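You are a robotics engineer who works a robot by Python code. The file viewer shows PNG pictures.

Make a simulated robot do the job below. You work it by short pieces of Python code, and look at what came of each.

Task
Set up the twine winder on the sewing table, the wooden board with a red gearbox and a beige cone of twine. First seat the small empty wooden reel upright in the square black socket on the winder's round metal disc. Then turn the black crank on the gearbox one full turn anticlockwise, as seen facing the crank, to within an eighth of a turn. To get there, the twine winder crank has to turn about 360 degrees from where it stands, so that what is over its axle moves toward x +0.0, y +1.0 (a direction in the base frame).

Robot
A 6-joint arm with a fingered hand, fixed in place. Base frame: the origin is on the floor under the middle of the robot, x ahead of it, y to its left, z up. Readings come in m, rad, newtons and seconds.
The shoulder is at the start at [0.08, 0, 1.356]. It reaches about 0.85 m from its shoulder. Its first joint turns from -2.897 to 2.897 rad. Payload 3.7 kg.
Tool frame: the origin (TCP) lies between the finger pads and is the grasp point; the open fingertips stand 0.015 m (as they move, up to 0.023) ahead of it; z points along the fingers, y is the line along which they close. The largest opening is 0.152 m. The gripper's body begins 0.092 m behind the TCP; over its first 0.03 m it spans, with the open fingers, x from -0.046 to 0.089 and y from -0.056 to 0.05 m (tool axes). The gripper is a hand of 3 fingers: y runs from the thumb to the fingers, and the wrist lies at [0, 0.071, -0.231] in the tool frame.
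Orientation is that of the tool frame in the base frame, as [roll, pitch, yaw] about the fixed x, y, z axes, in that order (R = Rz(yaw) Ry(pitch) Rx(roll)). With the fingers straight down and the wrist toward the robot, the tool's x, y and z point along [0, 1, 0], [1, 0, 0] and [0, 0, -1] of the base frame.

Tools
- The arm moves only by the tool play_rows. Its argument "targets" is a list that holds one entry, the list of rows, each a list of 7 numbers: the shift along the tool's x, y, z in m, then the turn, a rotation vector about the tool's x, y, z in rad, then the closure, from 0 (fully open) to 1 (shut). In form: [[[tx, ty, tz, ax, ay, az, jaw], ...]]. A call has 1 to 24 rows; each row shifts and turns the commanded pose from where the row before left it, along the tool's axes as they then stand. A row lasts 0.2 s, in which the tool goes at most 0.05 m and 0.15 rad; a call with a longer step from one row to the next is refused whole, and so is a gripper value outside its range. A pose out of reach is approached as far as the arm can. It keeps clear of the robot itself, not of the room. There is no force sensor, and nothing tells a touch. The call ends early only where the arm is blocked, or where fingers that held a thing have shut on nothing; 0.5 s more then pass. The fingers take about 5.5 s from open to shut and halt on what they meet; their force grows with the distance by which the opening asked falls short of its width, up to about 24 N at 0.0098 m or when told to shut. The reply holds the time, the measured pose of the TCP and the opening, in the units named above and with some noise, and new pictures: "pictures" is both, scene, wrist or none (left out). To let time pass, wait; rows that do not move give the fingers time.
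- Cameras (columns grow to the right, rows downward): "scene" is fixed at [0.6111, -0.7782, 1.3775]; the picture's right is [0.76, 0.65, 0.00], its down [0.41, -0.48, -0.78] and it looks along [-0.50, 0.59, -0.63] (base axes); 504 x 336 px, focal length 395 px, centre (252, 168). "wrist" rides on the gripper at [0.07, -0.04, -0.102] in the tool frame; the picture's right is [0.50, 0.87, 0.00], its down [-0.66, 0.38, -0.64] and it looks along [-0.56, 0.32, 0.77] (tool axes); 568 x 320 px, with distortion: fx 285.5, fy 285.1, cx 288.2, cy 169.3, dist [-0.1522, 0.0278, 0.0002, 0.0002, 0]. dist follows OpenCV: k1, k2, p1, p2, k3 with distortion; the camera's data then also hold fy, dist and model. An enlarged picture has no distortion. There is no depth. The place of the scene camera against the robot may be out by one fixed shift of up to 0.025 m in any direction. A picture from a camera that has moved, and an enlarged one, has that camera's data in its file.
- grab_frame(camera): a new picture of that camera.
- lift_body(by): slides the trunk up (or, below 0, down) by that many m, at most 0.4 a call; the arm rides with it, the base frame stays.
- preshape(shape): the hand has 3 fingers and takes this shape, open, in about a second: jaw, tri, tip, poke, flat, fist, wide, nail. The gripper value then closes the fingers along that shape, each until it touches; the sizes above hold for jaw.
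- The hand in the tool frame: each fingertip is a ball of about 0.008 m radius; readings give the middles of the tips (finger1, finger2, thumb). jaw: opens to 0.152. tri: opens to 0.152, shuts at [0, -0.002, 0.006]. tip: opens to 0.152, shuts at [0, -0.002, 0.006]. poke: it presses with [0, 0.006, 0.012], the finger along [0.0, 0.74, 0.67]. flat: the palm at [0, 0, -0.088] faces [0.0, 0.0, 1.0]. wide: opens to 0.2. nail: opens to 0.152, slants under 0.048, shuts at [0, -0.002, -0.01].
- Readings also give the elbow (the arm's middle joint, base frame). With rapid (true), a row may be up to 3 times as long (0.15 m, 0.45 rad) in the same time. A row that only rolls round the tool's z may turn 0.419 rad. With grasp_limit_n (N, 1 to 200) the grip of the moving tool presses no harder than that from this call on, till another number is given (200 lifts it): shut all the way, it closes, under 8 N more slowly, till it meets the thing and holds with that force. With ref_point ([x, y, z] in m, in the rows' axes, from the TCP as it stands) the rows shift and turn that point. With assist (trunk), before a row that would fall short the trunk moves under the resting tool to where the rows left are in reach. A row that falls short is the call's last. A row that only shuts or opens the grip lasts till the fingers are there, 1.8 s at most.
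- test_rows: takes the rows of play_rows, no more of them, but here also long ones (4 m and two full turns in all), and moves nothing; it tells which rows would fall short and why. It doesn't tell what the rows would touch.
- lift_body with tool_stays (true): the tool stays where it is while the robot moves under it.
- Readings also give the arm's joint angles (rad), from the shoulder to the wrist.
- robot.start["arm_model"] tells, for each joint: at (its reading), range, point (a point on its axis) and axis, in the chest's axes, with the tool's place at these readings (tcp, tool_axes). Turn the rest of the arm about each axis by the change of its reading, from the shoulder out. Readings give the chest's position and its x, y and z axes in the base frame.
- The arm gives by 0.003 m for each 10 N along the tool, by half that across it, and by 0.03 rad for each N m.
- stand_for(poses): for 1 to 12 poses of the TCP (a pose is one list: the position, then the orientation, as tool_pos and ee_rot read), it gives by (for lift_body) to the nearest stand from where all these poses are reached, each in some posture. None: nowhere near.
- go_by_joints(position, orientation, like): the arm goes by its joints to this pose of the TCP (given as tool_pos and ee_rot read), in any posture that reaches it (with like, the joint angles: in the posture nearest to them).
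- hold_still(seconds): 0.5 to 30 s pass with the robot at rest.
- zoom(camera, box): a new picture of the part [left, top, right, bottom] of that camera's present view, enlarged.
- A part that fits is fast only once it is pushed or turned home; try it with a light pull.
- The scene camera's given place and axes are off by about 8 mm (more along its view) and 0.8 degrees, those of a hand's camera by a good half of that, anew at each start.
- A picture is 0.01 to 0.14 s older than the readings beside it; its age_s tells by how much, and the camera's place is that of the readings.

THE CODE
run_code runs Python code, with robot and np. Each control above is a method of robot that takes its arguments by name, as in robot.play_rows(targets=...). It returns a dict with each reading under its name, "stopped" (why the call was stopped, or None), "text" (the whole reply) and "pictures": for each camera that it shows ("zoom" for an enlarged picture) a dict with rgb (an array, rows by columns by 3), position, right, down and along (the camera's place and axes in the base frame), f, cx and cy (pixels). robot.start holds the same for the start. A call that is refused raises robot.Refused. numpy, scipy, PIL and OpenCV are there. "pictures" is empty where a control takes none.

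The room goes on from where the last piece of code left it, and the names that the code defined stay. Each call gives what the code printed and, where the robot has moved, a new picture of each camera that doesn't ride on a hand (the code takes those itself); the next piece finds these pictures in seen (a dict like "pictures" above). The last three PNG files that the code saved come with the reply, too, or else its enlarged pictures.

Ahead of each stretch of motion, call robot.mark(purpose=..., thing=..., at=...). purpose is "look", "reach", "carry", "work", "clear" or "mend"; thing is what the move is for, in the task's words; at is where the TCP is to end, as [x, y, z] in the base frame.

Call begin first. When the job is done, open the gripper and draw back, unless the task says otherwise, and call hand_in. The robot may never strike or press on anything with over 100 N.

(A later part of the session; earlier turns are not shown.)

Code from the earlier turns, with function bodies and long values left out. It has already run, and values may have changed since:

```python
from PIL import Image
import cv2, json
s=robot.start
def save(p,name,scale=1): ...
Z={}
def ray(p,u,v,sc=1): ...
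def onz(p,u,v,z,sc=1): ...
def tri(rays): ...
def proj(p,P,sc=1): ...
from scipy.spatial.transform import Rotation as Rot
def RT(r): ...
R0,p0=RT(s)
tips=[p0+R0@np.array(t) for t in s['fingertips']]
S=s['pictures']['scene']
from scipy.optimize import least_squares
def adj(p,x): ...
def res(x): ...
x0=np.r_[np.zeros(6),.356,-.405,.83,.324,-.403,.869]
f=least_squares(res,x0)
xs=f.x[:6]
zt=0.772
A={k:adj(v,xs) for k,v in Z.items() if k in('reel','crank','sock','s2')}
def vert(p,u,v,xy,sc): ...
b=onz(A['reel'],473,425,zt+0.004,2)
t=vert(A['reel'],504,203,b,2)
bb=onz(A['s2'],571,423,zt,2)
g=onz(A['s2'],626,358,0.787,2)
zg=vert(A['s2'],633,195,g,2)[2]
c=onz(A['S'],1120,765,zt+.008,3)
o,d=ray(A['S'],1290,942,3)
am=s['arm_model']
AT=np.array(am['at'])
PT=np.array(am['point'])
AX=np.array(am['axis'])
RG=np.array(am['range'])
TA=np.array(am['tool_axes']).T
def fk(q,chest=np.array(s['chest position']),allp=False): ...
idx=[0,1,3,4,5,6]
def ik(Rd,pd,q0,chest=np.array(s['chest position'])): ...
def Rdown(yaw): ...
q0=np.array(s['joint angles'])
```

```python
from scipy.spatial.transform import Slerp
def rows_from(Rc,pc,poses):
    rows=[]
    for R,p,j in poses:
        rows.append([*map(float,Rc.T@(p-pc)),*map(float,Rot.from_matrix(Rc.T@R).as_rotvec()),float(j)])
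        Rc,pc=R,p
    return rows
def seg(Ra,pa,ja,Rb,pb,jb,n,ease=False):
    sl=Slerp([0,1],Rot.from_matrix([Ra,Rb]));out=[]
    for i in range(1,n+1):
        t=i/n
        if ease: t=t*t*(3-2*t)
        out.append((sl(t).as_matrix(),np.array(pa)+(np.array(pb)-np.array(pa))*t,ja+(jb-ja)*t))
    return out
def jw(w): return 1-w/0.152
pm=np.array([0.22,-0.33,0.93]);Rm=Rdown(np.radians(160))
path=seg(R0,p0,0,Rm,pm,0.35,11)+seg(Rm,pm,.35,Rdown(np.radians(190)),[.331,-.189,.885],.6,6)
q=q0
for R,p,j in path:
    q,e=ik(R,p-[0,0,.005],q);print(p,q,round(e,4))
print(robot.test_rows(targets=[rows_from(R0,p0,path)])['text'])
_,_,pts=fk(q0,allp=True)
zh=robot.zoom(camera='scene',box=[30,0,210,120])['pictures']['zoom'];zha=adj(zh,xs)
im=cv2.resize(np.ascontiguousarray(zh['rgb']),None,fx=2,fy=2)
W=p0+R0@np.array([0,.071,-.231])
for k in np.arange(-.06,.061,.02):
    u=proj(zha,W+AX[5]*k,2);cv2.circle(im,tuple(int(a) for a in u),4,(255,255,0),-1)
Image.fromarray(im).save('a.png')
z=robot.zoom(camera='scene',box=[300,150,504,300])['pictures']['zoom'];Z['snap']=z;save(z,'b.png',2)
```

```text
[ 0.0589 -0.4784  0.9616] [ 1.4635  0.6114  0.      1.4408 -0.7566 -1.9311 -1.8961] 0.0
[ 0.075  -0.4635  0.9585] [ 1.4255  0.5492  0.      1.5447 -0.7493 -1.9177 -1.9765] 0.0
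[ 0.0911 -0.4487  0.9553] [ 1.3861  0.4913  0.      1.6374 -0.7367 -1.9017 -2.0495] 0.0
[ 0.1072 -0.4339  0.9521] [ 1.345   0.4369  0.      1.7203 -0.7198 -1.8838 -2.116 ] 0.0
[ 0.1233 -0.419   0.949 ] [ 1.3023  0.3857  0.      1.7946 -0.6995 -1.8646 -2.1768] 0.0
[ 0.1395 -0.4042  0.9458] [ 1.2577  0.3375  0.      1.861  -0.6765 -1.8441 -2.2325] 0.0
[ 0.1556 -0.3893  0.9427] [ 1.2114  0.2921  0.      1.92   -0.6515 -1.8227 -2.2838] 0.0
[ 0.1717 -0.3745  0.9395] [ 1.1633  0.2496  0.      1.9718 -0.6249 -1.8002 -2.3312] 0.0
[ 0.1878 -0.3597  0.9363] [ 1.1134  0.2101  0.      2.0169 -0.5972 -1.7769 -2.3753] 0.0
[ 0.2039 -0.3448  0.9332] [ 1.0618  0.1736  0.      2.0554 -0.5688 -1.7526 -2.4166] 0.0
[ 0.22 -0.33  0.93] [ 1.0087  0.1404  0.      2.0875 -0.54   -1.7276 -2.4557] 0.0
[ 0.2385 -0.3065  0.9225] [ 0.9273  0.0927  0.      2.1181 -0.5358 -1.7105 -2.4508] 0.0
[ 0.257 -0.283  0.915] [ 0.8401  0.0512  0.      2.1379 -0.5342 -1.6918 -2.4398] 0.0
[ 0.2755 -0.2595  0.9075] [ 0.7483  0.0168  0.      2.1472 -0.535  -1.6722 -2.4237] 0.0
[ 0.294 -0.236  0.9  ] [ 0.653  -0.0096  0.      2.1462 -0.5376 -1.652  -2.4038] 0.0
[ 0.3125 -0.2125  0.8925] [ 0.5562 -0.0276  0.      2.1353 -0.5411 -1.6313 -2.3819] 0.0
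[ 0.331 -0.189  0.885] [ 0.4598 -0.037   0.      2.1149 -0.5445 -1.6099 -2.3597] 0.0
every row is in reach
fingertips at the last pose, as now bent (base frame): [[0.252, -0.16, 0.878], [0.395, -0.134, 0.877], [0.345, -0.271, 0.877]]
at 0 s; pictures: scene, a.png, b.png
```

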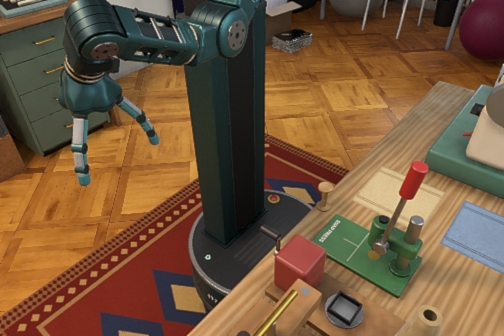

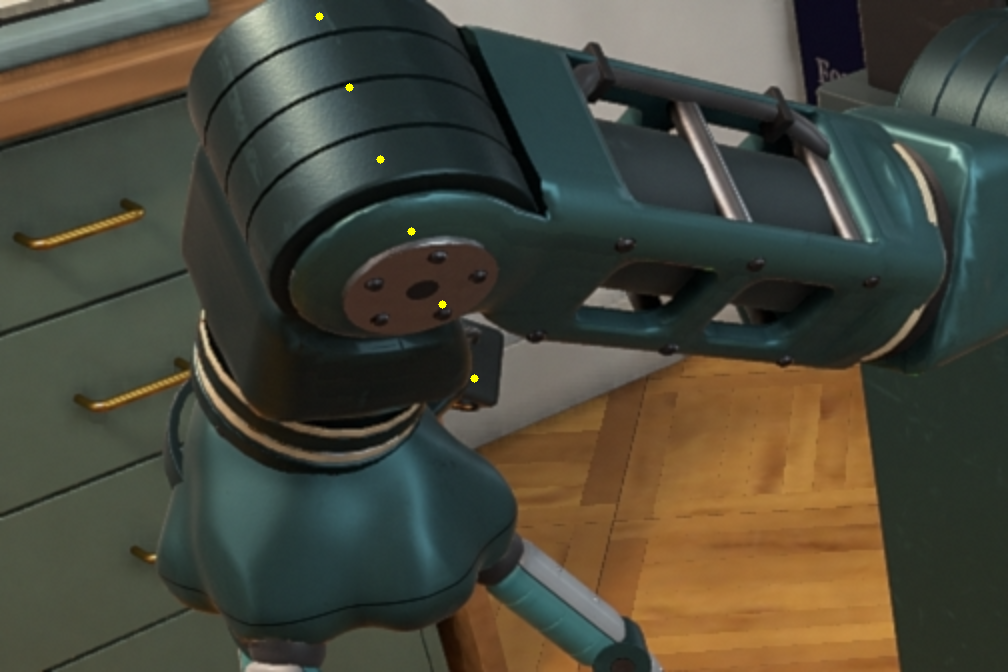

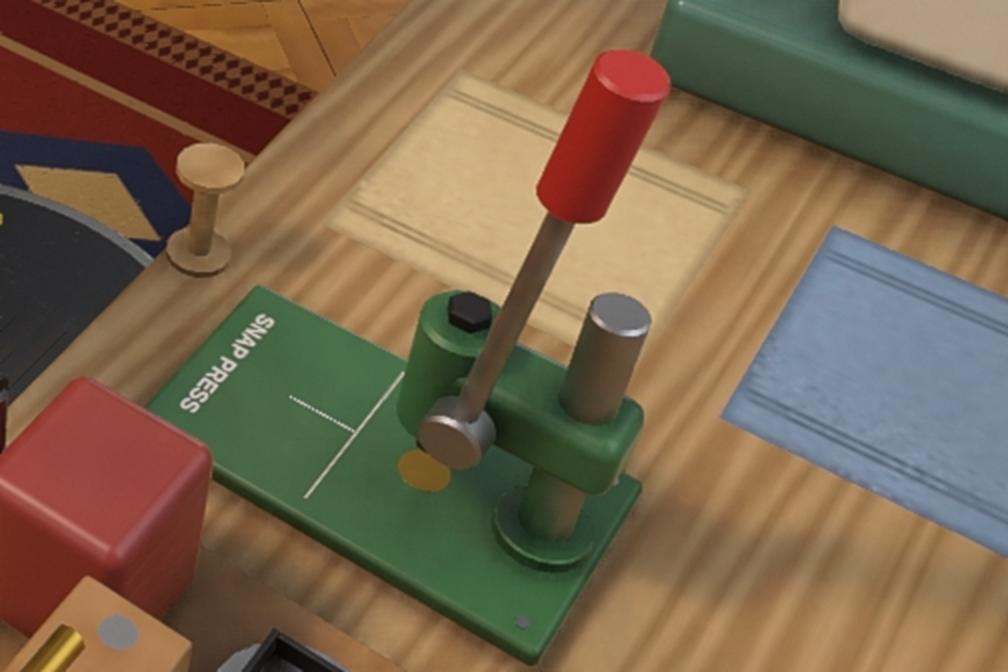

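```python
CMD=[R0,p0]
LOG=[]
def play(poses,**kw):
    rows=rows_from(CMD[0],CMD[1],poses)
    kw.setdefault('pictures','both')
    r=robot.play_rows(targets=[rows],**kw)
    CMD[0],CMD[1]=poses[-1][0],np.array(poses[-1][1])
    R,p=RT(r)
    print(r['text']);print('stopped',r['stopped'],'err p',p-CMD[1],'err R',Rot.from_matrix(R@CMD[0].T).as_rotvec())
    LOG.append(r)
    return r
robot.mark(purpose='reach',thing='small empty wooden reel',at=[0.331,-0.189,0.828])
r1=play(path[:11])
save(r1['pictures']['wrist'],'w.png',2)
```

```text
time_s: 2.8
tool_pos: [0.2206, -0.3265, 0.9287]
ee_rot: [-3.14, -0.004, 2.792]
width: 0.0974
shape: jaw
fingertips: [[0.0475, 0.0277, 0.006], [-0.0483, 0.0274, 0.006], [0.0006, -0.0579, 0.006]]
joint angles: [1.007, 0.134, 0.0, 2.094, -0.543, -1.73, -2.457]
elbow: [0.1235, -0.0714, 1.024]
joints allow a turn about the tool's z of: [0.524, -0.524]
trunk travel left (down, up): [-0.716, 0.124]
chest position: [-0.0016, -0.0006, 1.3614]
chest axes: [[1.0, 0.0, 0.0], [0.0, 1.0, 0.0002], [0.0, -0.0002, 1.0]]
stopped None err p [ 0.0006  0.0035 -0.0013] err R [-0.0001  0.0043 -0.0005]
at 3 s; pictures: scene, w.png
```

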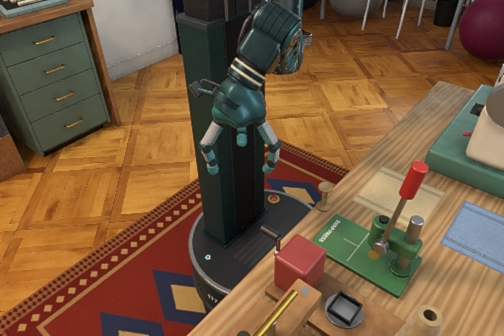

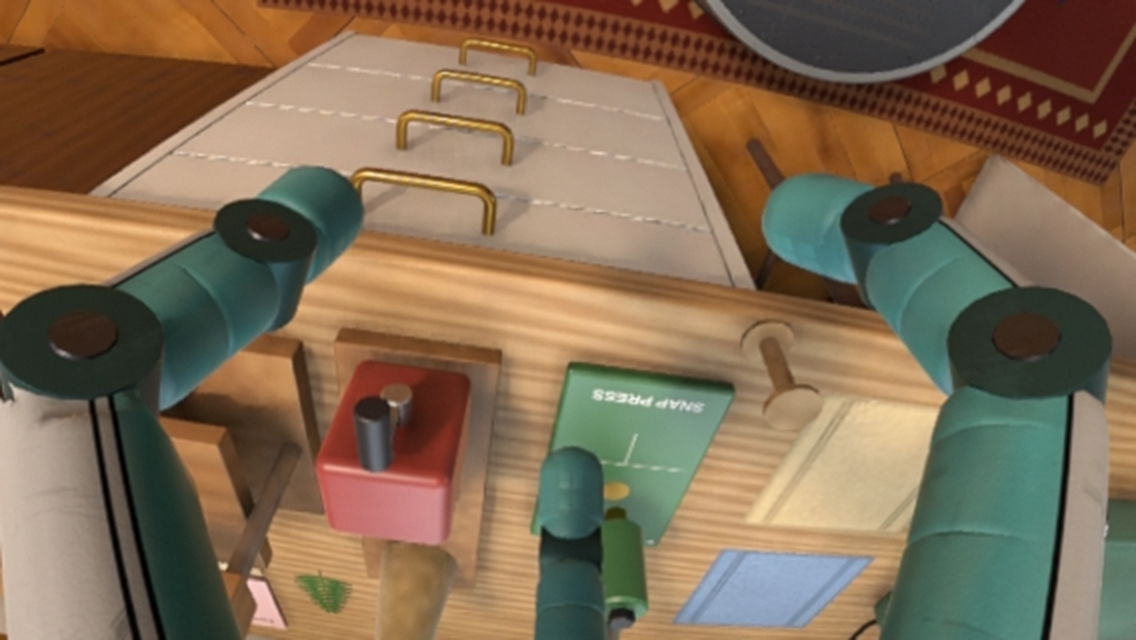

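```python
def wz(name,box,cam='wrist',sc=2):
    z=robot.zoom(camera=cam,box=box)['pictures']['zoom'];Z[name]=z;save(z,name+'.png',sc);print(name,{k:z[k] for k in('position','f','cx','cy')});return z
wz('m_crank',[140,158,280,278]);wz('m_reel',[275,148,425,233]);wz('m_hand',[170,85,320,185],'scene')
print(r1['pictures']['wrist']['position'])
```

```text
m_crank {'position': array([ 0.1432, -0.3402,  1.0316]), 'f': 709.7, 'cx': 491.4, 'cy': 29.3}
m_reel {'position': array([ 0.1432, -0.3402,  1.0316]), 'f': 1025.8, 'cx': 50.8, 'cy': 79.6}
m_hand {'position': array([ 0.6111, -0.7782,  1.3775]), 'f': 1327.5, 'cx': 275.5, 'cy': 278.9}
[ 0.1432 -0.3402  1.0316]
at 3 s; pictures: m_crank.png, m_reel.png, m_hand.png
```

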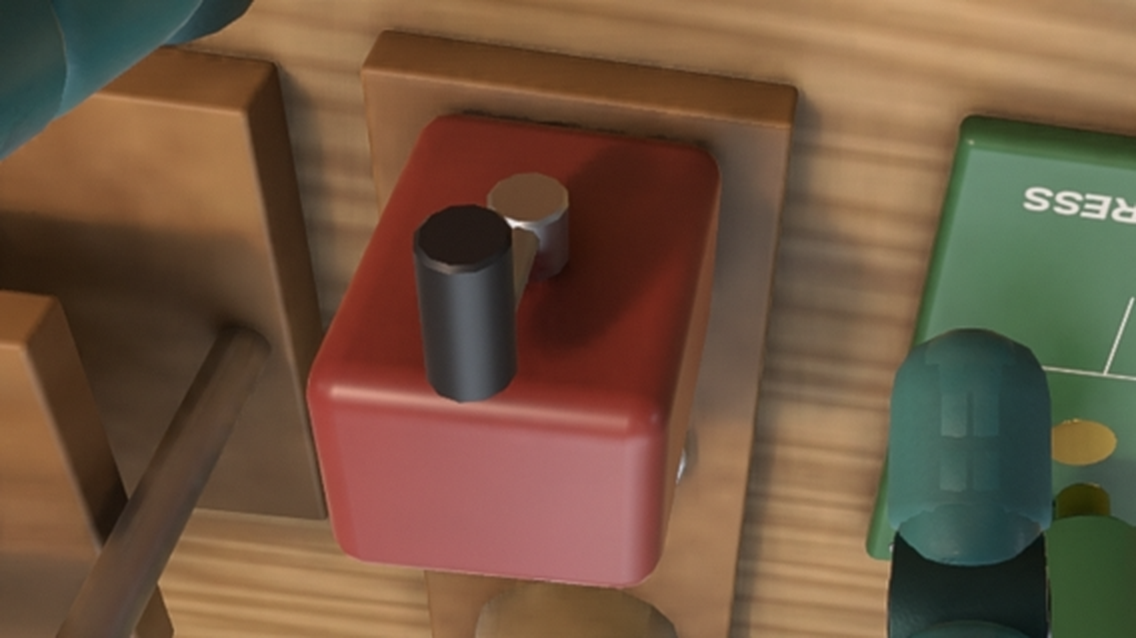

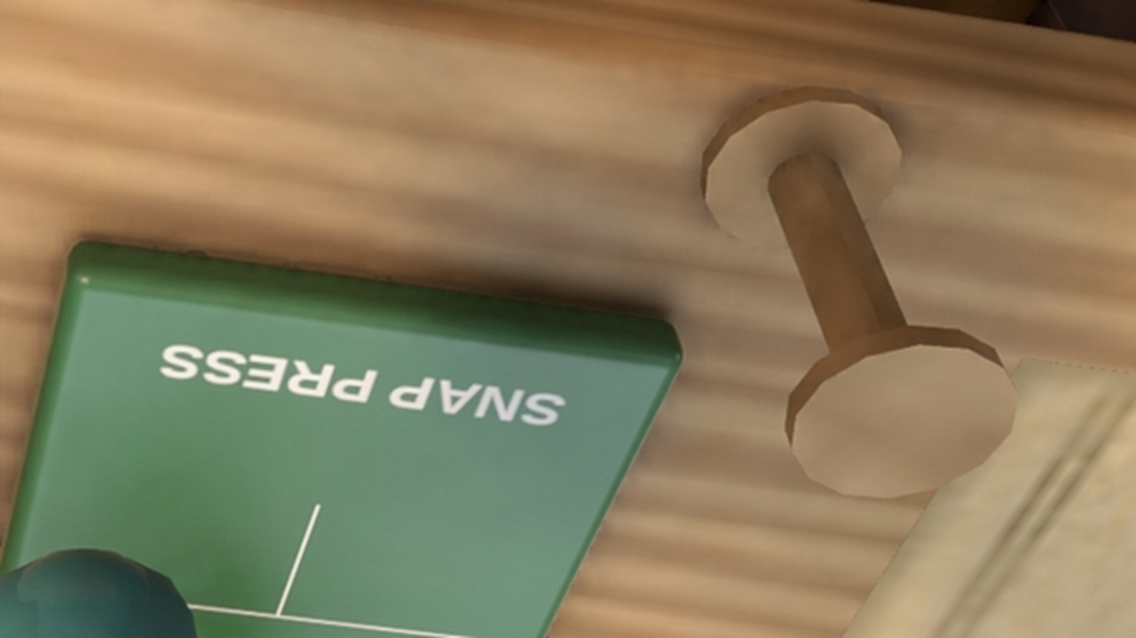

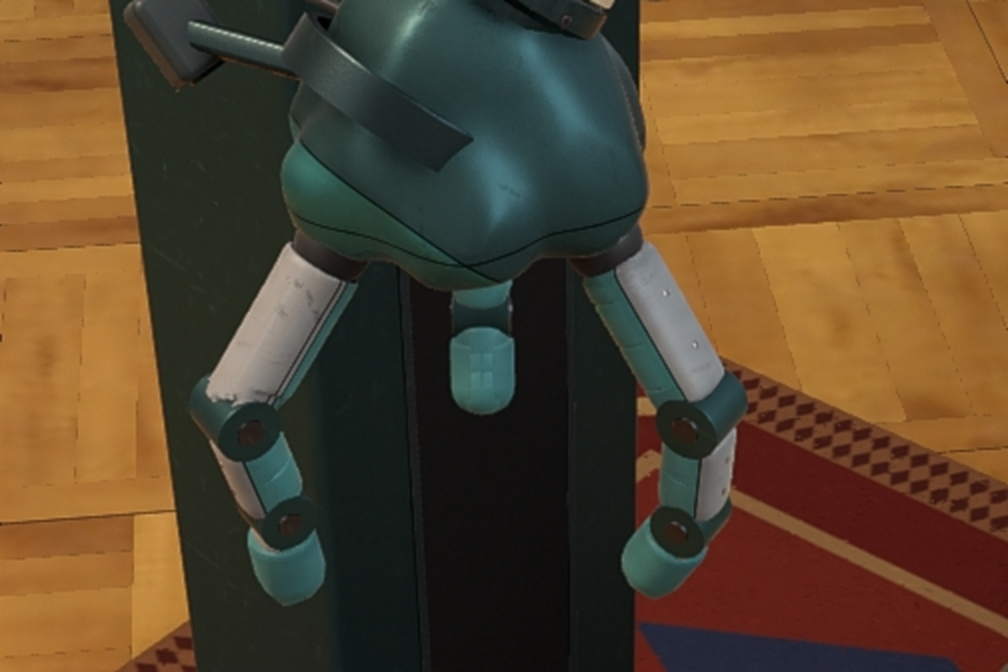

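```python
POSE={'w0':(R0,p0),'w1':(R0,p0),'w2':(R0,p0),'ws':(R0,p0),'m_crank':RT(r1),'m_reel':RT(r1),'wm':RT(r1)}
Z['ws']=s['pictures']['wrist'];Z['wm']=r1['pictures']['wrist'];Z['S']=S
def cam(n,x):
    if n in POSE:
        R=POSE[n][0];return adj(Z[n],np.r_[R@x[6:9],R@x[9:12]])
    return adj(Z[n],x[:6])
def tipsof(r):
    R,p=RT(r);return [p+R@np.array(t) for t in r['fingertips']]
t1=tipsof(r1)
KN=[('f1',tips[0],535,372,10),('f2',tips[1],510,435,10),('m_hand',t1[2],288,573,5),('m_hand',t1[1],652,567,5),('m_hand',t1[0],483,385,5),
    ('ws',tips[2],203,155,8),('ws',tips[0],939,157,8),('ws',tips[1],571,530,5),('m_crank',t1[1],970,400,12)]
OB={'hub':[('m_crank',528,198,2),('w2',843,263,4),('crank',355,455,10)],
 'hend':[('m_crank',464,236,2),('w2',965,315,4),('crank',197,160,6)],
 'rtop':[('m_reel',903,420,3),('reel',504,203,3)],
 'rbot':[('m_reel',804,174,3),('reel',473,425,3)],
 'Tend':[('m_reel',318,505,2),('snap',290,397,2)],
 'Tj':[('m_reel',279,615,2),('snap',356,431,2)],
 'bc0':[('m_crank',382,30,3),('s2',571,423,3)],'bc1':[('m_crank',363,68,3),('s2',571,397,3)],
 'bd0':[('m_crank',797,87,3),('w0',1061,191,2)],'bd1':[('m_crank',793,126,3),('w0',1080,198,2)],
 'dot':[('m_crank',1082,442,3),('snap',424,469,2)],
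 'cloth':[('m_reel',1022,358,4),('reel',803,360,5)]}
def bundle():
    names=list(OB)
    x0=np.r_[xs,np.zeros(6)]
    P0=[tri([ray(cam(n,x0),u,v,2) for n,u,v,_ in OB[k]])[0] for k in names]
    def res(x):
        C={n:cam(n,x) for n in Z};r=[]
        for n,P,u,v,sg in KN: r+=list((proj(C[n],P,2)-[u,v])/sg)
        for i,k in enumerate(names):
            for n,u,v,sg in OB[k]: r+=list((proj(C[n],x[12+3*i:15+3*i],2)-[u,v])/sg)
        r+=list(x[:3]/.015)+list(x[3:6]/.01)+list(x[6:9]/.003)+list(x[9:12]/.006)
        return np.array(r)
    f=least_squares(res,np.r_[x0,np.ravel(P0)],x_scale=.01)
    sd=np.sqrt(np.diag(np.linalg.inv(f.jac.T@f.jac)))
    print('cams',f.x[:12],'rms',np.sqrt(np.mean(f.fun**2)));print(np.round(f.fun,1))
    PP={k:f.x[12+3*i:15+3*i] for i,k in enumerate(names)}
    for i,k in enumerate(names):print(k,PP[k],sd[12+3*i:15+3*i])
    return f.x[:12],PP
X,PP=bundle()
R1,p1=RT(r1)
for nm,a,b in [('thumb j3',(267,227),(289,523)),('thumb j2',(82,334),(251,432))]:
    P,e=tri([ray(cam('wm',X),*a,2),ray(cam('m_hand',X),*b,2)]);print(nm,R1.T@(P-p1),e)
```

```text
cams [ 0.0088  0.0161  0.0109 -0.0153  0.0046 -0.0062  0.0006 -0.0005  0.0065
  0.0043  0.0033 -0.0015] rms 0.5114216123228092
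[-1.3 -0.3 -0.1 -0.7  1.2 -0.5 -0.1 -0.   0.2  1.1  0.2  0.7 -0.6  0.5
 -0.1 -1.1  0.6 -0.9 -0.1 -0.1 -0.1  0.   0.9 -0.6  0.1 -0.1  0.1  0.2
 -0.2  0.1  0.2  0.2 -0.2  0.4  0.   0.  -0.   0.  -0.1 -0.1  0.2 -0.2
  0.1  0.1 -0.2  0.2  0.1  0.1 -0.1  0.  -0.1 -0.1  0.1 -0.  -0.2  0.2
 -0.1 -0.5 -0.1  0.  -0.  -0.1 -0.1 -0.1  0.1 -0.1 -0.1 -0.1  0.1 -0.1
  0.6  1.1  0.7 -1.5  0.5 -0.6  0.2 -0.2  2.2  0.7  0.6 -0.2]
hub [ 0.359  -0.3947  0.8232] [0.0015 0.001  0.0013]
hend [ 0.3266 -0.3944  0.8636] [0.0011 0.0009 0.0011]
rtop [ 0.3351 -0.1892  0.8225] [0.0014 0.0013 0.0015]
rbot [ 0.3352 -0.189   0.7674] [0.0015 0.0014 0.0019]
Tend [ 0.4202 -0.2504  0.7752] [0.0018 0.0012 0.0018]
Tj [ 0.4523 -0.2501  0.7757] [0.0019 0.0013 0.0018]
bc0 [ 0.3727 -0.4433  0.7629] [0.0014 0.0012 0.0016]
bc1 [ 0.3728 -0.4433  0.7766] [0.0014 0.0012 0.0015]
bd0 [ 0.3761 -0.3455  0.7596] [0.0044 0.0011 0.0041]
bd1 [ 0.3777 -0.3449  0.7719] [0.0044 0.0011 0.0039]
dot [ 0.4846 -0.2496  0.7755] [0.002  0.0016 0.002 ]
cloth [ 0.372  -0.1312  0.7634] [0.0019 0.0019 0.0023]
thumb j3 [ 0.0013 -0.0611 -0.0111] [0.0031, 0.0031]
thumb j2 [ 0.0006 -0.0706 -0.0464] [0.004, 0.004]
at 3 s; pictures: none, as the robot has not moved
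```

```python
robot.mark(purpose='reach',thing='small empty wooden reel',at=[0.335,-0.189,0.826])
Rg=Rdown(np.radians(195))
def bez(P,n,ease=False):
    from math import comb
    P=np.array(P,float);k=len(P)-1
    tt=np.linspace(0,1,400)
    C=sum(comb(k,i)*(tt**i*(1-tt)**(k-i))[:,None]*P[i] for i in range(k+1))
    L=np.r_[0,np.cumsum(np.linalg.norm(np.diff(C,axis=0),axis=1))];L/=L[-1]
    u=np.arange(1,n+1)/n
    if ease=='out': u=np.sin(u*np.pi/2)*.7+.3*u
    elif ease: u=.75*u*u*(3-2*u)+.25*u
    return np.stack([np.interp(u,L,C[:,i]) for i in range(3)],1)
ps=bez([CMD[1],[.325,-.2,.91],[.335,-.189,.862]],8,'out')
path=[(R,p,j) for (R,_,j),p in zip(seg(CMD[0],CMD[1],.35,Rg,ps[-1],jw(.056),8),ps)]
r2=play(path)
Z['wa']=r2['pictures']['wrist'];POSE['wa']=RT(r2)
save(Z['wa'],'w.png',2)
wz('a_reel',[200,50,380,170]);POSE['a_reel']=RT(r2)
wz('a_s',[265,130,391,214],'scene');
```

```text
time_s: 5.5
tool_pos: [0.3359, -0.1892, 0.8622]
ee_rot: [3.139, -0.003, -2.881]
width: 0.055
shape: jaw
fingertips: [[0.0312, 0.0176, 0.007], [-0.0306, 0.0184, 0.0058], [0.0004, -0.0363, 0.0064]]
joint angles: [0.469, -0.063, 0.0, 2.053, -0.501, -1.492, -2.389]
elbow: [0.0898, -0.0048, 1.0146]
joints allow a turn about the tool's z of: [0.873, -0.524]
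trunk travel left (down, up): [-0.716, 0.124]
chest position: [-0.0016, -0.0004, 1.3614]
chest axes: [[1.0, 0.0, 0.0], [0.0, 1.0, 0.0], [0.0, 0.0, 1.0]]
stopped None err p [ 0.0009 -0.0002  0.0002] err R [ 0.0017  0.0036 -0.0012]
a_reel {'position': array([ 0.2801, -0.2439,  0.9642]), 'f': 724.7, 'cx': 279.2, 'cy': 317.1}
a_s {'position': array([ 0.6111, -0.7782,  1.3775]), 'f': 1580.3, 'cx': -52.0, 'cy': 152.0}
at 6 s; pictures: scene, w.png, a_reel.png, a_s.png
```

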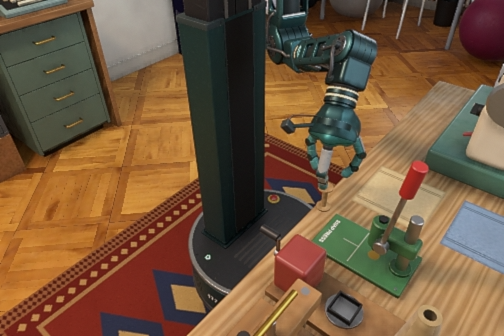

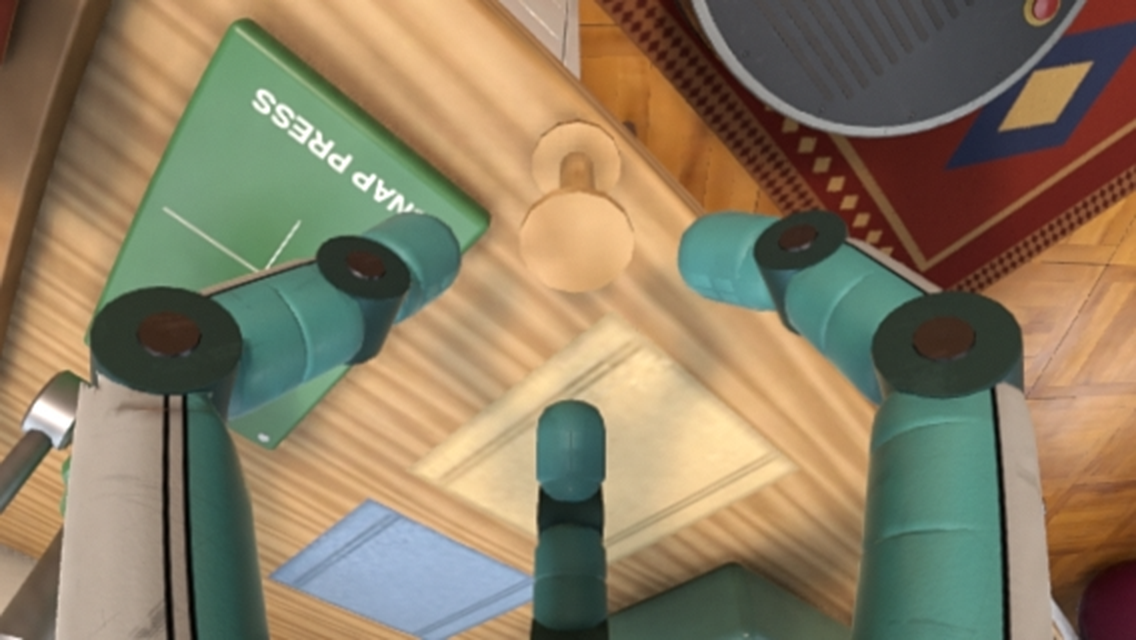

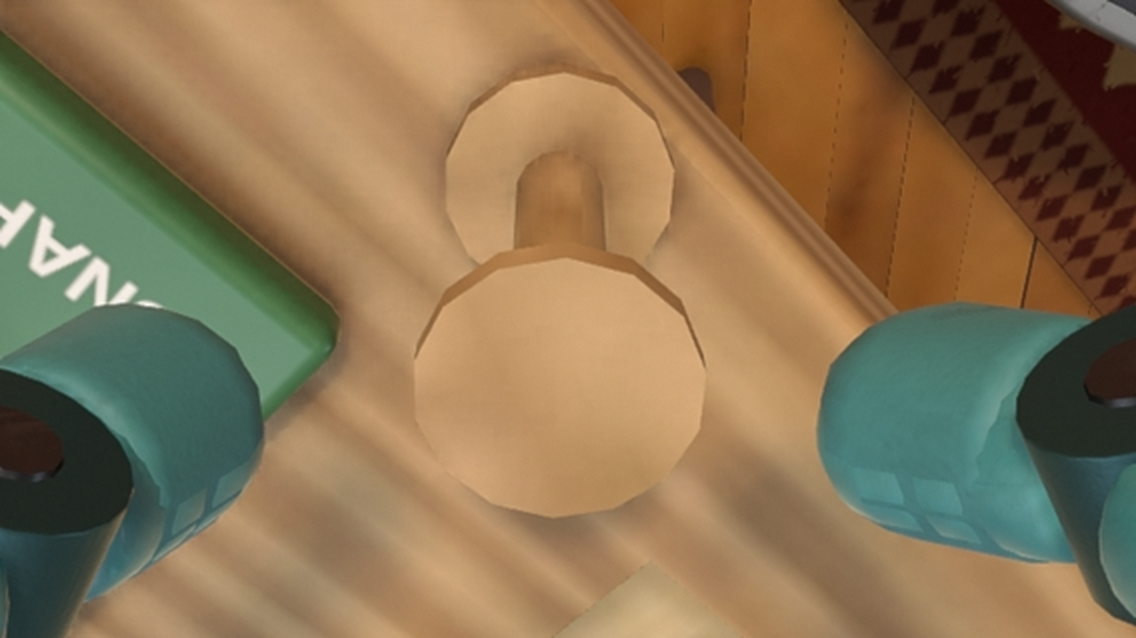

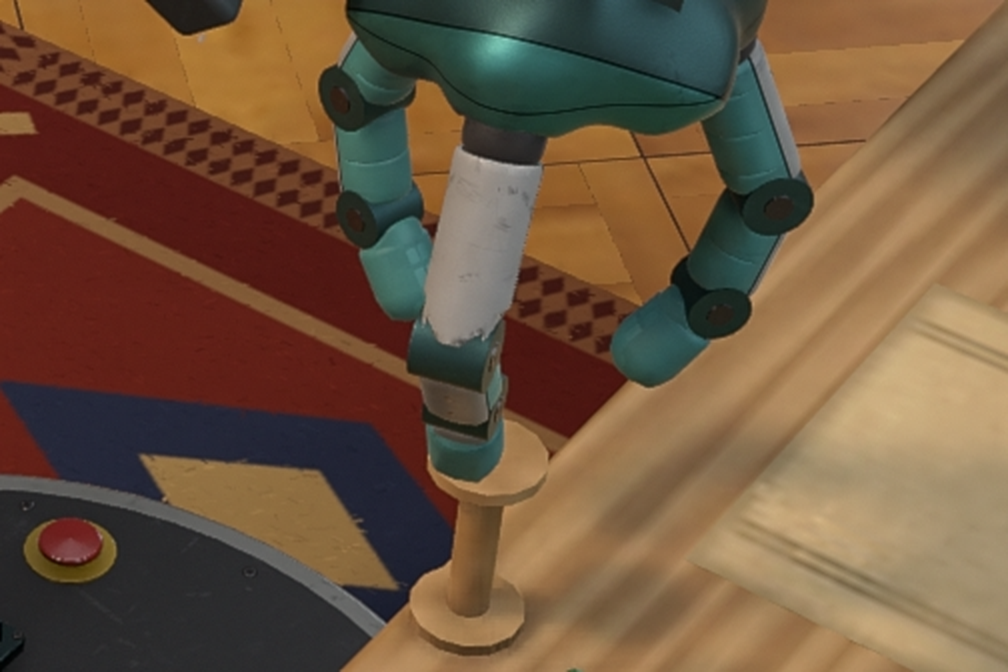

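```python
t2=tipsof(r2)
KN+=[('a_s',t2[1],647,351,5),('a_s',t2[0],403,288,6),('a_s',t2[2],466,447,6),('a_reel',t2[2],160,400,20),('a_reel',t2[0],922,420,20),('wa',t2[1],571,432,5)]
OB['rtop']+=[('a_reel',560,388,3)];OB['rbot']+=[('a_reel',560,184,3)]
OB['Tend']+=[('wa',299,221,2)];OB['cloth']+=[('a_reel',650,561,5)]
OB['Tl']=[('wa',164,207,2),('snap',305,497,2)]
OB['screw']=[('wa',264,437,2),('snap',521,622,2)]
OB['blue0']=[('wa',271,577,2),('snap',721,415,2),('wm',724,550,2)]
OB['blue1']=[('wa',370,499,2)]
OB['blue0']=[('wa',370,499,2),('snap',721,415,2),('wm',724,550,2)];del OB['blue1']
X,PP=bundle()
wz('a_lev',[0,160,110,290]);POSE['a_lev']=RT(r2)
```

```text
cams [-0.0154  0.0321  0.0462 -0.0412 -0.0559  0.008  -0.0006 -0.0004  0.0078
  0.0009  0.0083 -0.0085] rms 4.27454094669723
[  0.8  -3.2   1.9  -2.6   2.8  -0.7   1.3   2.    2.4  -0.6  -0.9   0.4
  -0.4   0.5  -0.9  -0.4  -0.1  -0.3  -1.6   1.7   1.5   0.6  -1.2   1.7
  -0.5   0.    0.4  -0.9   0.4  -0.7  -0.1   1.1  -1.   -1.4  -0.4  -0.6
  -0.2   0.7  -0.   -1.5  -1.    0.6  -0.9   0.3  -0.9   0.6   0.9   0.7
  -1.5  -1.5  -1.3  -0.7   0.1   2.3   0.5   0.3  -3.3   2.1   0.2   2.2
   1.8   1.5  -3.8   3.9   1.    1.   -1.8   0.5   0.8   0.8  -1.5   0.5
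  -0.6   0.4  -0.1  -1.3  -0.4   0.3  -0.1  -0.9   2.9   2.5  -2.6   2.9
  -0.5  -0.8  -0.3  -0.3   0.    1.2   0.7   3.9  -4.2   1.7  -9.1 -31.7
  20.4 -15.6   2.2   5.6  -3.3   4.7   2.1   1.2  -1.    2.1   3.1  -4.1
  -5.6   0.8  -0.2  -0.1   2.6   0.1   1.4  -1.4]
hub [ 0.3584 -0.3919  0.8229] [0.0012 0.0007 0.0012]
hend [ 0.3251 -0.3918  0.8639] [0.0009 0.0006 0.0009]
rtop [ 0.335  -0.1873  0.8209] [0.0006 0.0007 0.0011]
rbot [ 0.3365 -0.1854  0.7623] [0.0006 0.0007 0.0013]
Tend [ 0.4215 -0.2467  0.7721] [0.0009 0.0007 0.0013]
Tj [ 0.4544 -0.2456  0.7724] [0.001  0.0009 0.0013]
bc0 [ 0.3758 -0.4406  0.7587] [0.0011 0.0009 0.0014]
bc1 [ 0.3752 -0.4404  0.7732] [0.0011 0.0008 0.0013]
bd0 [ 0.3719 -0.3429  0.7629] [0.0038 0.0009 0.0037]
bd1 [ 0.3734 -0.3424  0.7751] [0.0038 0.0009 0.0035]
dot [ 0.4874 -0.2428  0.7735] [0.0011 0.0012 0.0016]
cloth [ 0.3736 -0.1261  0.7585] [0.001  0.0012 0.0017]
Tl [ 0.4539 -0.2896  0.7732] [0.001  0.0009 0.0013]
screw [ 0.5578 -0.2254  0.7343] [0.0013 0.0013 0.0017]
blue0 [ 0.5747 -0.1202  0.7636] [0.0014 0.0015 0.0017]
a_lev {'position': array([ 0.2801, -0.2439,  0.9642]), 'f': 571.9, 'cx': 760.2, 'cy': 22.3}
at 6 s; pictures: a_lev.png
```

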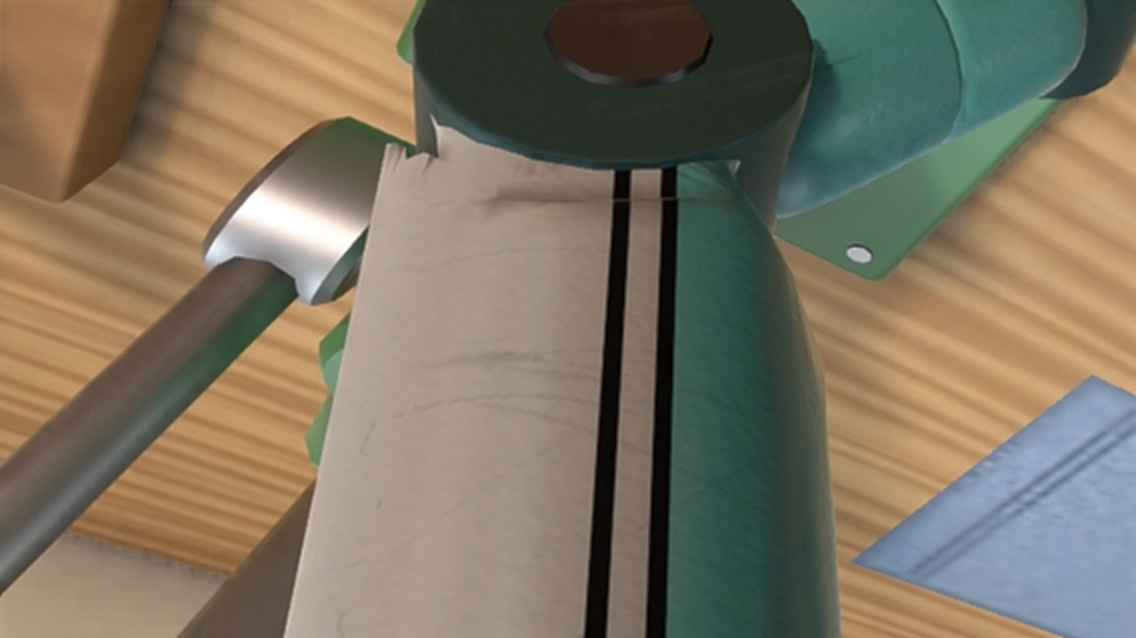

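```python
del OB['screw']
OB['levb']=[('a_lev',258,275,6),('snap',471,411,5)]
X,PP=bundle()
o,d=ray(cam('snap',X),632,74,2);y=PP['levb'][1];print('lever top',o+d*(y-o[1])/d[1])
print('beam',tri([ray(cam('s2',X),813,402,2),ray(cam('w0',X),1104,531,2)]),tri([ray(cam('s2',X),752,405,2),ray(cam('w0',X),1098,598,2)]))
zb=tri([ray(cam('s2',X),813,402,2),ray(cam('w0',X),1104,531,2)])[0][2]
print([onz(cam('s2',X),u,v,zb,2) for u,v in[(770,328),(910,415)]])
zr=PP['rtop'][2];print('flange d',np.linalg.norm(onz(cam('a_reel',X),414,385,zr,2)-onz(cam('a_reel',X),707,380,zr,2)))
for zs in (0.79,0.793,0.796):
    c=[onz(cam('sock',X),u,v,zs,2) for u,v in[(470,148),(700,293),(563,488),(332,334)]];print(zs,np.mean(c,0),np.ptp(c,axis=0))
```

```text
cams [ 0.007   0.0164  0.0093 -0.015   0.0049 -0.008   0.001  -0.      0.0067
  0.0064  0.0046 -0.002 ] rms 0.5404420542131582
[-1.5 -0.3 -0.6 -0.5  1.2 -0.5  0.1 -0.1  0.2  1.  -0.1  1.  -0.9  0.7
 -0.5 -0.7  0.2 -0.5 -1.2 -0.5  1.2  0.7 -0.6  0.  -0.2  0.4  0.1 -0.6
  0.6 -0.8  0.1 -0.1 -0.4  0.3  0.9 -0.9  0.2 -0.1 -0.2  0.4  0.1 -0.2
  0.4  0.3 -0.   0.3 -0.1 -0.3  0.2  0.2  0.1  0.1  0.  -0.3  0.2 -0.3
  0.3 -0.2 -0.8  0.1  0.1  0.1 -0.1  0.1 -0.  -0.   0.  -0.  -0.1 -0.1
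  0.3 -0.1 -0.2  0.1 -0.  -0.4  0.  -0.   0.   0.  -0.2 -0.1  0.1 -0.2
  0.1  0.   0.1 -0.1 -0.2 -0.3 -0.  -0.1  0.1 -0.  -0.1  0.6 -0.1  0.2
  0.  -0.5  0.2  0.6 -1.1  0.9  0.5  1.1  0.6 -1.5  0.5 -0.8  0.3 -0.
  2.2  1.1  0.8 -0.3]
hub [ 0.358 -0.394  0.823] [0.0012 0.0007 0.0011]
hend [ 0.3258 -0.3938  0.8634] [0.0009 0.0006 0.0009]
rtop [ 0.3344 -0.1887  0.8217] [0.0006 0.0006 0.001 ]
rbot [ 0.3345 -0.1884  0.7666] [0.0006 0.0007 0.0012]
Tend [ 0.4193 -0.2499  0.7744] [0.0009 0.0007 0.0012]
Tj [ 0.4514 -0.2497  0.775 ] [0.001  0.0009 0.0013]
bc0 [ 0.3718 -0.4429  0.7626] [0.001  0.0009 0.0013]
bc1 [ 0.372  -0.4429  0.7763] [0.001  0.0008 0.0012]
bd0 [ 0.3739 -0.345   0.7607] [0.0039 0.0009 0.0038]
bd1 [ 0.3755 -0.3445  0.7729] [0.0038 0.0009 0.0036]
dot [ 0.4837 -0.2493  0.7747] [0.0011 0.0012 0.0015]
cloth [ 0.3713 -0.1305  0.7624] [0.0009 0.0011 0.0016]
Tl [ 0.4514 -0.2938  0.7737] [0.001  0.0009 0.0012]
blue0 [ 0.5699 -0.1296  0.7639] [0.0013 0.0015 0.0016]
levb [ 0.5012 -0.2804  0.8516] [0.0019 0.001  0.0013]
lever top [ 0.5197 -0.2804  1.0308]
beam (array([ 0.47  , -0.4797,  0.9116]), [0.0, 0.0]) (array([ 0.4701, -0.5075,  0.9429]), [0.0004, 0.0004])
[array([ 0.4511, -0.4695,  0.9116]), array([ 0.4889, -0.4686,  0.9116])]
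flange d 0.03117851716679345
0.79 [ 0.4989 -0.3898  0.79  ] [0.0363 0.0378 0.    ]
0.793 [ 0.4995 -0.3917  0.793 ] [0.0361 0.0377 0.    ]
0.796 [ 0.5001 -0.3936  0.796 ] [0.0359 0.0375 0.    ]
at 6 s; pictures: none, as the robot has not moved
```

```python
pg=np.array([.3340,-.1887,.8252])
robot.mark(purpose='reach',thing='small empty wooden reel',at=pg.tolist())
path=seg(CMD[0],CMD[1],jw(.056),Rg,pg,jw(.045),5,True)+[(Rg,pg,jw(.045)),(Rg,pg,1),(Rg,pg,1)]
r3=play(path,grasp_limit_n=8)
Z['wg']=r3['pictures']['wrist'];POSE['wg']=RT(r3)
wz('g_reel',[200,80,380,230]);POSE['g_reel']=RT(r3)
wz('g_s',[284,160,368,216],'scene');
```

```text
time_s: 8.2
tool_pos: [0.3335, -0.1884, 0.8228]
ee_rot: [3.139, -0.003, -2.881]
width: 0.0259
shape: jaw
fingertips: [[0.0187, 0.0112, 0.0051], [-0.0187, 0.0112, 0.0058], [-0.0001, -0.0206, 0.0057]]
joint angles: [0.471, -0.093, 0.0, 1.936, -0.51, -1.363, -2.32]
elbow: [0.0854, -0.0019, 1.0164]
joints allow a turn about the tool's z of: [1.047, -0.524]
trunk travel left (down, up): [-0.716, 0.124]
chest position: [-0.0016, -0.0003, 1.3614]
chest axes: [[1.0, 0.0, 0.0], [0.0, 1.0, 0.0], [0.0, 0.0, 1.0]]
stopped None err p [-0.0005  0.0003 -0.0024] err R [ 0.0017  0.0036 -0.0012]
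g_reel {'position': array([ 0.2785, -0.2436,  0.9263]), 'f': 589.7, 'cx': 279.9, 'cy': 190.6}
g_s {'position': array([ 0.6111, -0.7782,  1.3775]), 'f': 2370.5, 'cx': -192.0, 'cy': 48.0}
at 8 s; pictures: scene, g_reel.png, g_s.png
```

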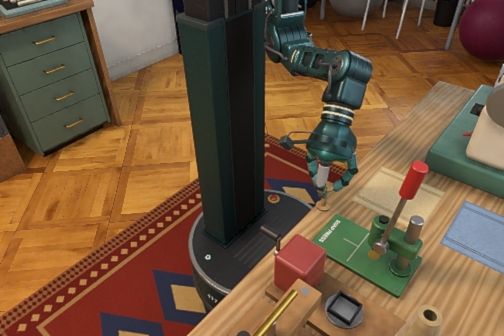

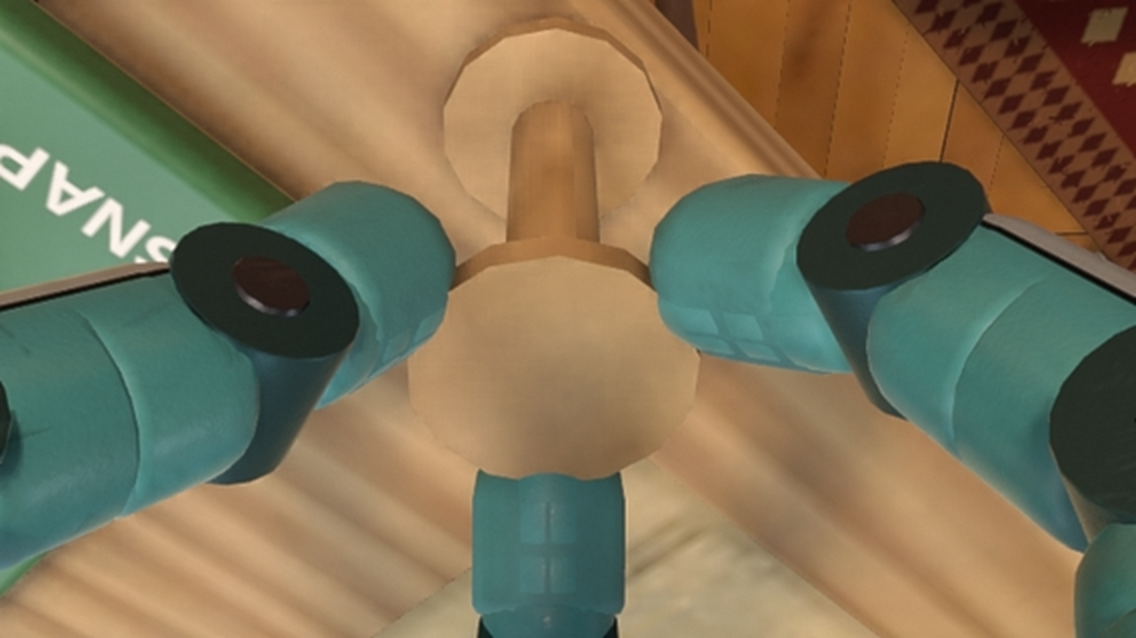

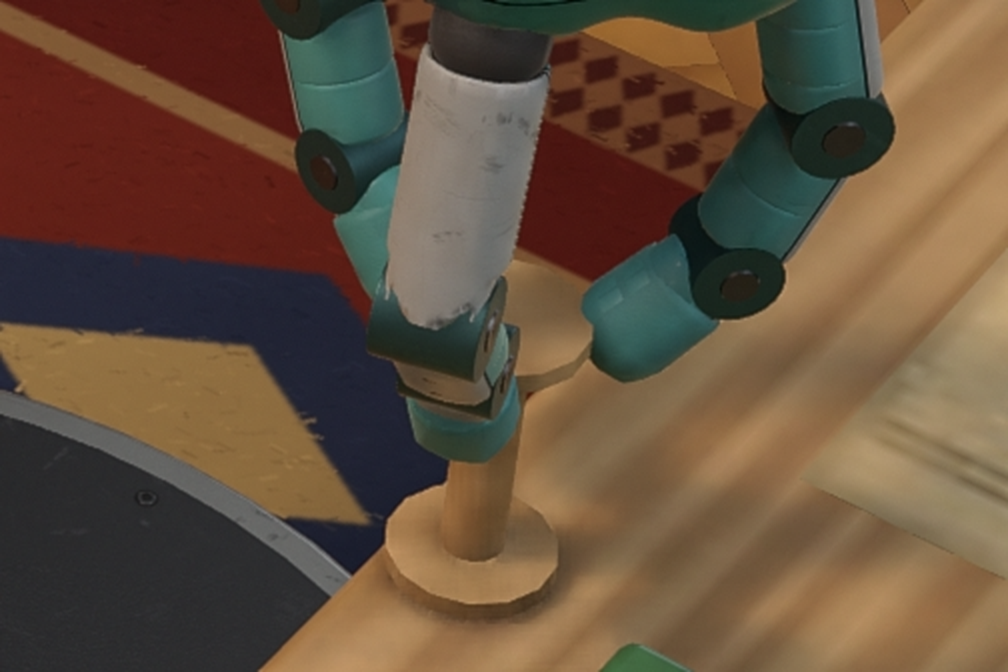

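```python
Rs=Rdown(np.radians(211));ph=np.array([.4995,-.392,.875])
ps=bez([CMD[1],[.334,-.189,.95],[.34,-.25,.94],[.37,-.40,.95],[.505,-.392,.99],ph],16,True)
path=[(R,p,1) for (R,_,j),p in zip(seg(CMD[0],CMD[1],1,Rs,ph,1,16,True),ps)]
def dbox(P,lo,hi): return np.linalg.norm(np.maximum(0,np.maximum(np.array(lo)-P,P-np.array(hi))),axis=-1)
def dseg(P,a,b):
    a=np.array(a);b=np.array(b);t=np.clip((P-a)@(b-a)/((b-a)@(b-a)),0,1);return np.linalg.norm(P-a-t[:,None]*(b-a),axis=1)
def handsph(R,p,reel=True):
    L=[]
    if reel: L+=[(0.012*np.cos(a),0.012*np.sin(a),.057,.004) for a in np.arange(8)*np.pi/4]
    for a in np.radians([30,150,270]):
        for r,z,rr in[(.022,.006,.009),(.036,-.007,.012),(.052,-.042,.013),(.036,-.1,.022)]:L.append((r*np.cos(a),r*np.sin(a),z,rr))
    L+=[(.075,-.043,-.108,.022)]+[(0,.071*t,-.146-.085*t,.04+.012*min(1,2*t)) for t in(0,.5,1)]
    L=np.array(L);return p+L[:,:3]@R.T,L[:,3]
def clear(R,p,reel=True):
    P,r=handsph(R,p,reel)
    return dict(gear=(dbox(P,[.376,-.427,.77],[.438,-.359,.854])-r).min(),crank=(dseg(P,[.326,-.394,.863],[.367,-.394,.863])-r-.008).min(),
      lever=(dseg(P,[.501,-.28,.84],[.52,-.28,1.03])-r-.011).min(),beam=(dbox(P,[.45,-.7,.77],[.49,-.468,.912])-r).min(),bar=(dseg(P,[.47,-.507,.943],[.47,-.65,.943])-r-.005).min(),
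      cone=(dseg(P,[.61,-.39,.78],[.61,-.39,.89])-r-.03).min())
for R,p,j in path+[(Rs,np.array([.4995,-.392,.8425]),1)]: print(p,{k:round(float(v),3) for k,v in clear(R,p).items()})
print(robot.test_rows(targets=[rows_from(*CMD,path+[(Rs,np.array([.4995,-.392,.84]),1)])])['text'])
```

```text
[ 0.334  -0.1889  0.8348] {'gear': 0.112, 'crank': 0.135, 'lever': 0.138, 'beam': 0.238, 'bar': 0.283, 'cone': 0.26}
[ 0.3341 -0.19    0.8506] {'gear': 0.115, 'crank': 0.136, 'lever': 0.138, 'beam': 0.237, 'bar': 0.28, 'cone': 0.259}
[ 0.3346 -0.1938  0.8713] {'gear': 0.119, 'crank': 0.138, 'lever': 0.138, 'beam': 0.233, 'bar': 0.273, 'cone': 0.257}
[ 0.3362 -0.2037  0.8947] {'gear': 0.121, 'crank': 0.138, 'lever': 0.136, 'beam': 0.224, 'bar': 0.262, 'cone': 0.253}
[ 0.3405 -0.2231  0.9156] {'gear': 0.113, 'crank': 0.129, 'lever': 0.131, 'beam': 0.208, 'bar': 0.243, 'cone': 0.244}
[ 0.3485 -0.2498  0.9304] {'gear': 0.098, 'crank': 0.113, 'lever': 0.124, 'beam': 0.185, 'bar': 0.217, 'cone': 0.23}
[ 0.3606 -0.2794  0.94  ] {'gear': 0.071, 'crank': 0.093, 'lever': 0.104, 'beam': 0.159, 'bar': 0.186, 'cone': 0.213}
[ 0.377  -0.3089  0.9463] {'gear': 0.049, 'crank': 0.067, 'lever': 0.084, 'beam': 0.132, 'bar': 0.155, 'cone': 0.191}
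[ 0.3974 -0.3361  0.9502] {'gear': 0.037, 'crank': 0.049, 'lever': 0.065, 'beam': 0.103, 'bar': 0.124, 'cone': 0.168}
[ 0.4214 -0.3593  0.9513] {'gear': 0.036, 'crank': 0.049, 'lever': 0.051, 'beam': 0.078, 'bar': 0.098, 'cone': 0.144}
[ 0.4475 -0.3767  0.9479] {'gear': 0.033, 'crank': 0.064, 'lever': 0.042, 'beam': 0.061, 'bar': 0.078, 'cone': 0.117}
[ 0.4724 -0.3872  0.9376] {'gear': 0.031, 'crank': 0.084, 'lever': 0.041, 'beam': 0.047, 'bar': 0.069, 'cone': 0.092}
[ 0.4899 -0.3912  0.9198] {'gear': 0.037, 'crank': 0.088, 'lever': 0.043, 'beam': 0.039, 'bar': 0.068, 'cone': 0.07}
[ 0.4976 -0.392   0.9003] {'gear': 0.044, 'crank': 0.084, 'lever': 0.044, 'beam': 0.04, 'bar': 0.051, 'cone': 0.058}
[ 0.4996 -0.392   0.8846] {'gear': 0.034, 'crank': 0.081, 'lever': 0.037, 'beam': 0.037, 'bar': 0.038, 'cone': 0.055}
[ 0.4995 -0.392   0.875 ] {'gear': 0.026, 'crank': 0.076, 'lever': 0.033, 'beam': 0.035, 'bar': 0.031, 'cone': 0.056}
[ 0.4995 -0.392   0.8425] {'gear': 0.014, 'crank': 0.062, 'lever': 0.025, 'beam': 0.017, 'bar': 0.015, 'cone': 0.053}
every row is in reach
fingertips at the last pose, as now bent (base frame): [[0.478, -0.392, 0.832], [0.51, -0.372, 0.832], [0.511, -0.409, 0.832]]
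at 8 s; pictures: scene
```

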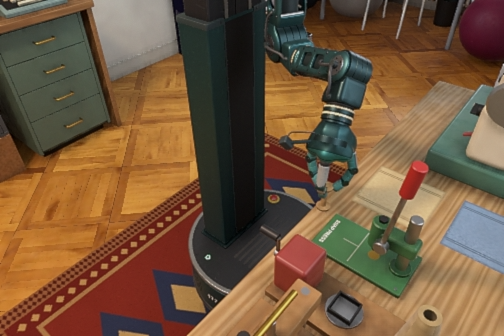

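```python
robot.mark(purpose='carry',thing='small empty wooden reel',at=[0.4995,-0.392,0.8425])
r4=play(path)
Z['wh']=r4['pictures']['wrist'];POSE['wh']=RT(r4);save(Z['wh'],'w.png',2)
wz('h_reel',[210,40,370,160]);POSE['h_reel']=RT(r4)
wz('h_s',[290,240,410,336],'scene');
```

```text
time_s: 11.9
tool_pos: [0.5003, -0.3915, 0.8726]
ee_rot: [3.136, 0.001, -2.597]
width: 0.0259
shape: jaw
fingertips: [[0.0187, 0.0112, 0.0051], [-0.0187, 0.0112, 0.0058], [0.0004, -0.0197, 0.0058]]
joint angles: [0.712, 0.689, 0.0, 0.953, -0.239, -0.986, -2.763]
elbow: [0.2655, -0.1603, 1.1148]
joints allow a turn about the tool's z of: [0.873, -0.175]
trunk travel left (down, up): [-0.716, 0.124]
chest position: [-0.0015, -0.0006, 1.3614]
chest axes: [[1.0, 0.0, -0.0001], [0.0, 1.0, 0.0002], [0.0001, -0.0002, 1.0]]
stopped None err p [ 0.0008  0.0005 -0.0024] err R [0.0053 0.002  0.0035]
h_reel {'position': array([ 0.4623, -0.4619,  0.9754]), 'f': 721.0, 'cx': 279.0, 'cy': 342.5}
h_s {'position': array([ 0.6111, -0.7782,  1.3775]), 'f': 1382.8, 'cx': -91.0, 'cy': -252.0}
at 12 s; pictures: scene, w.png, h_reel.png, h_s.png
```

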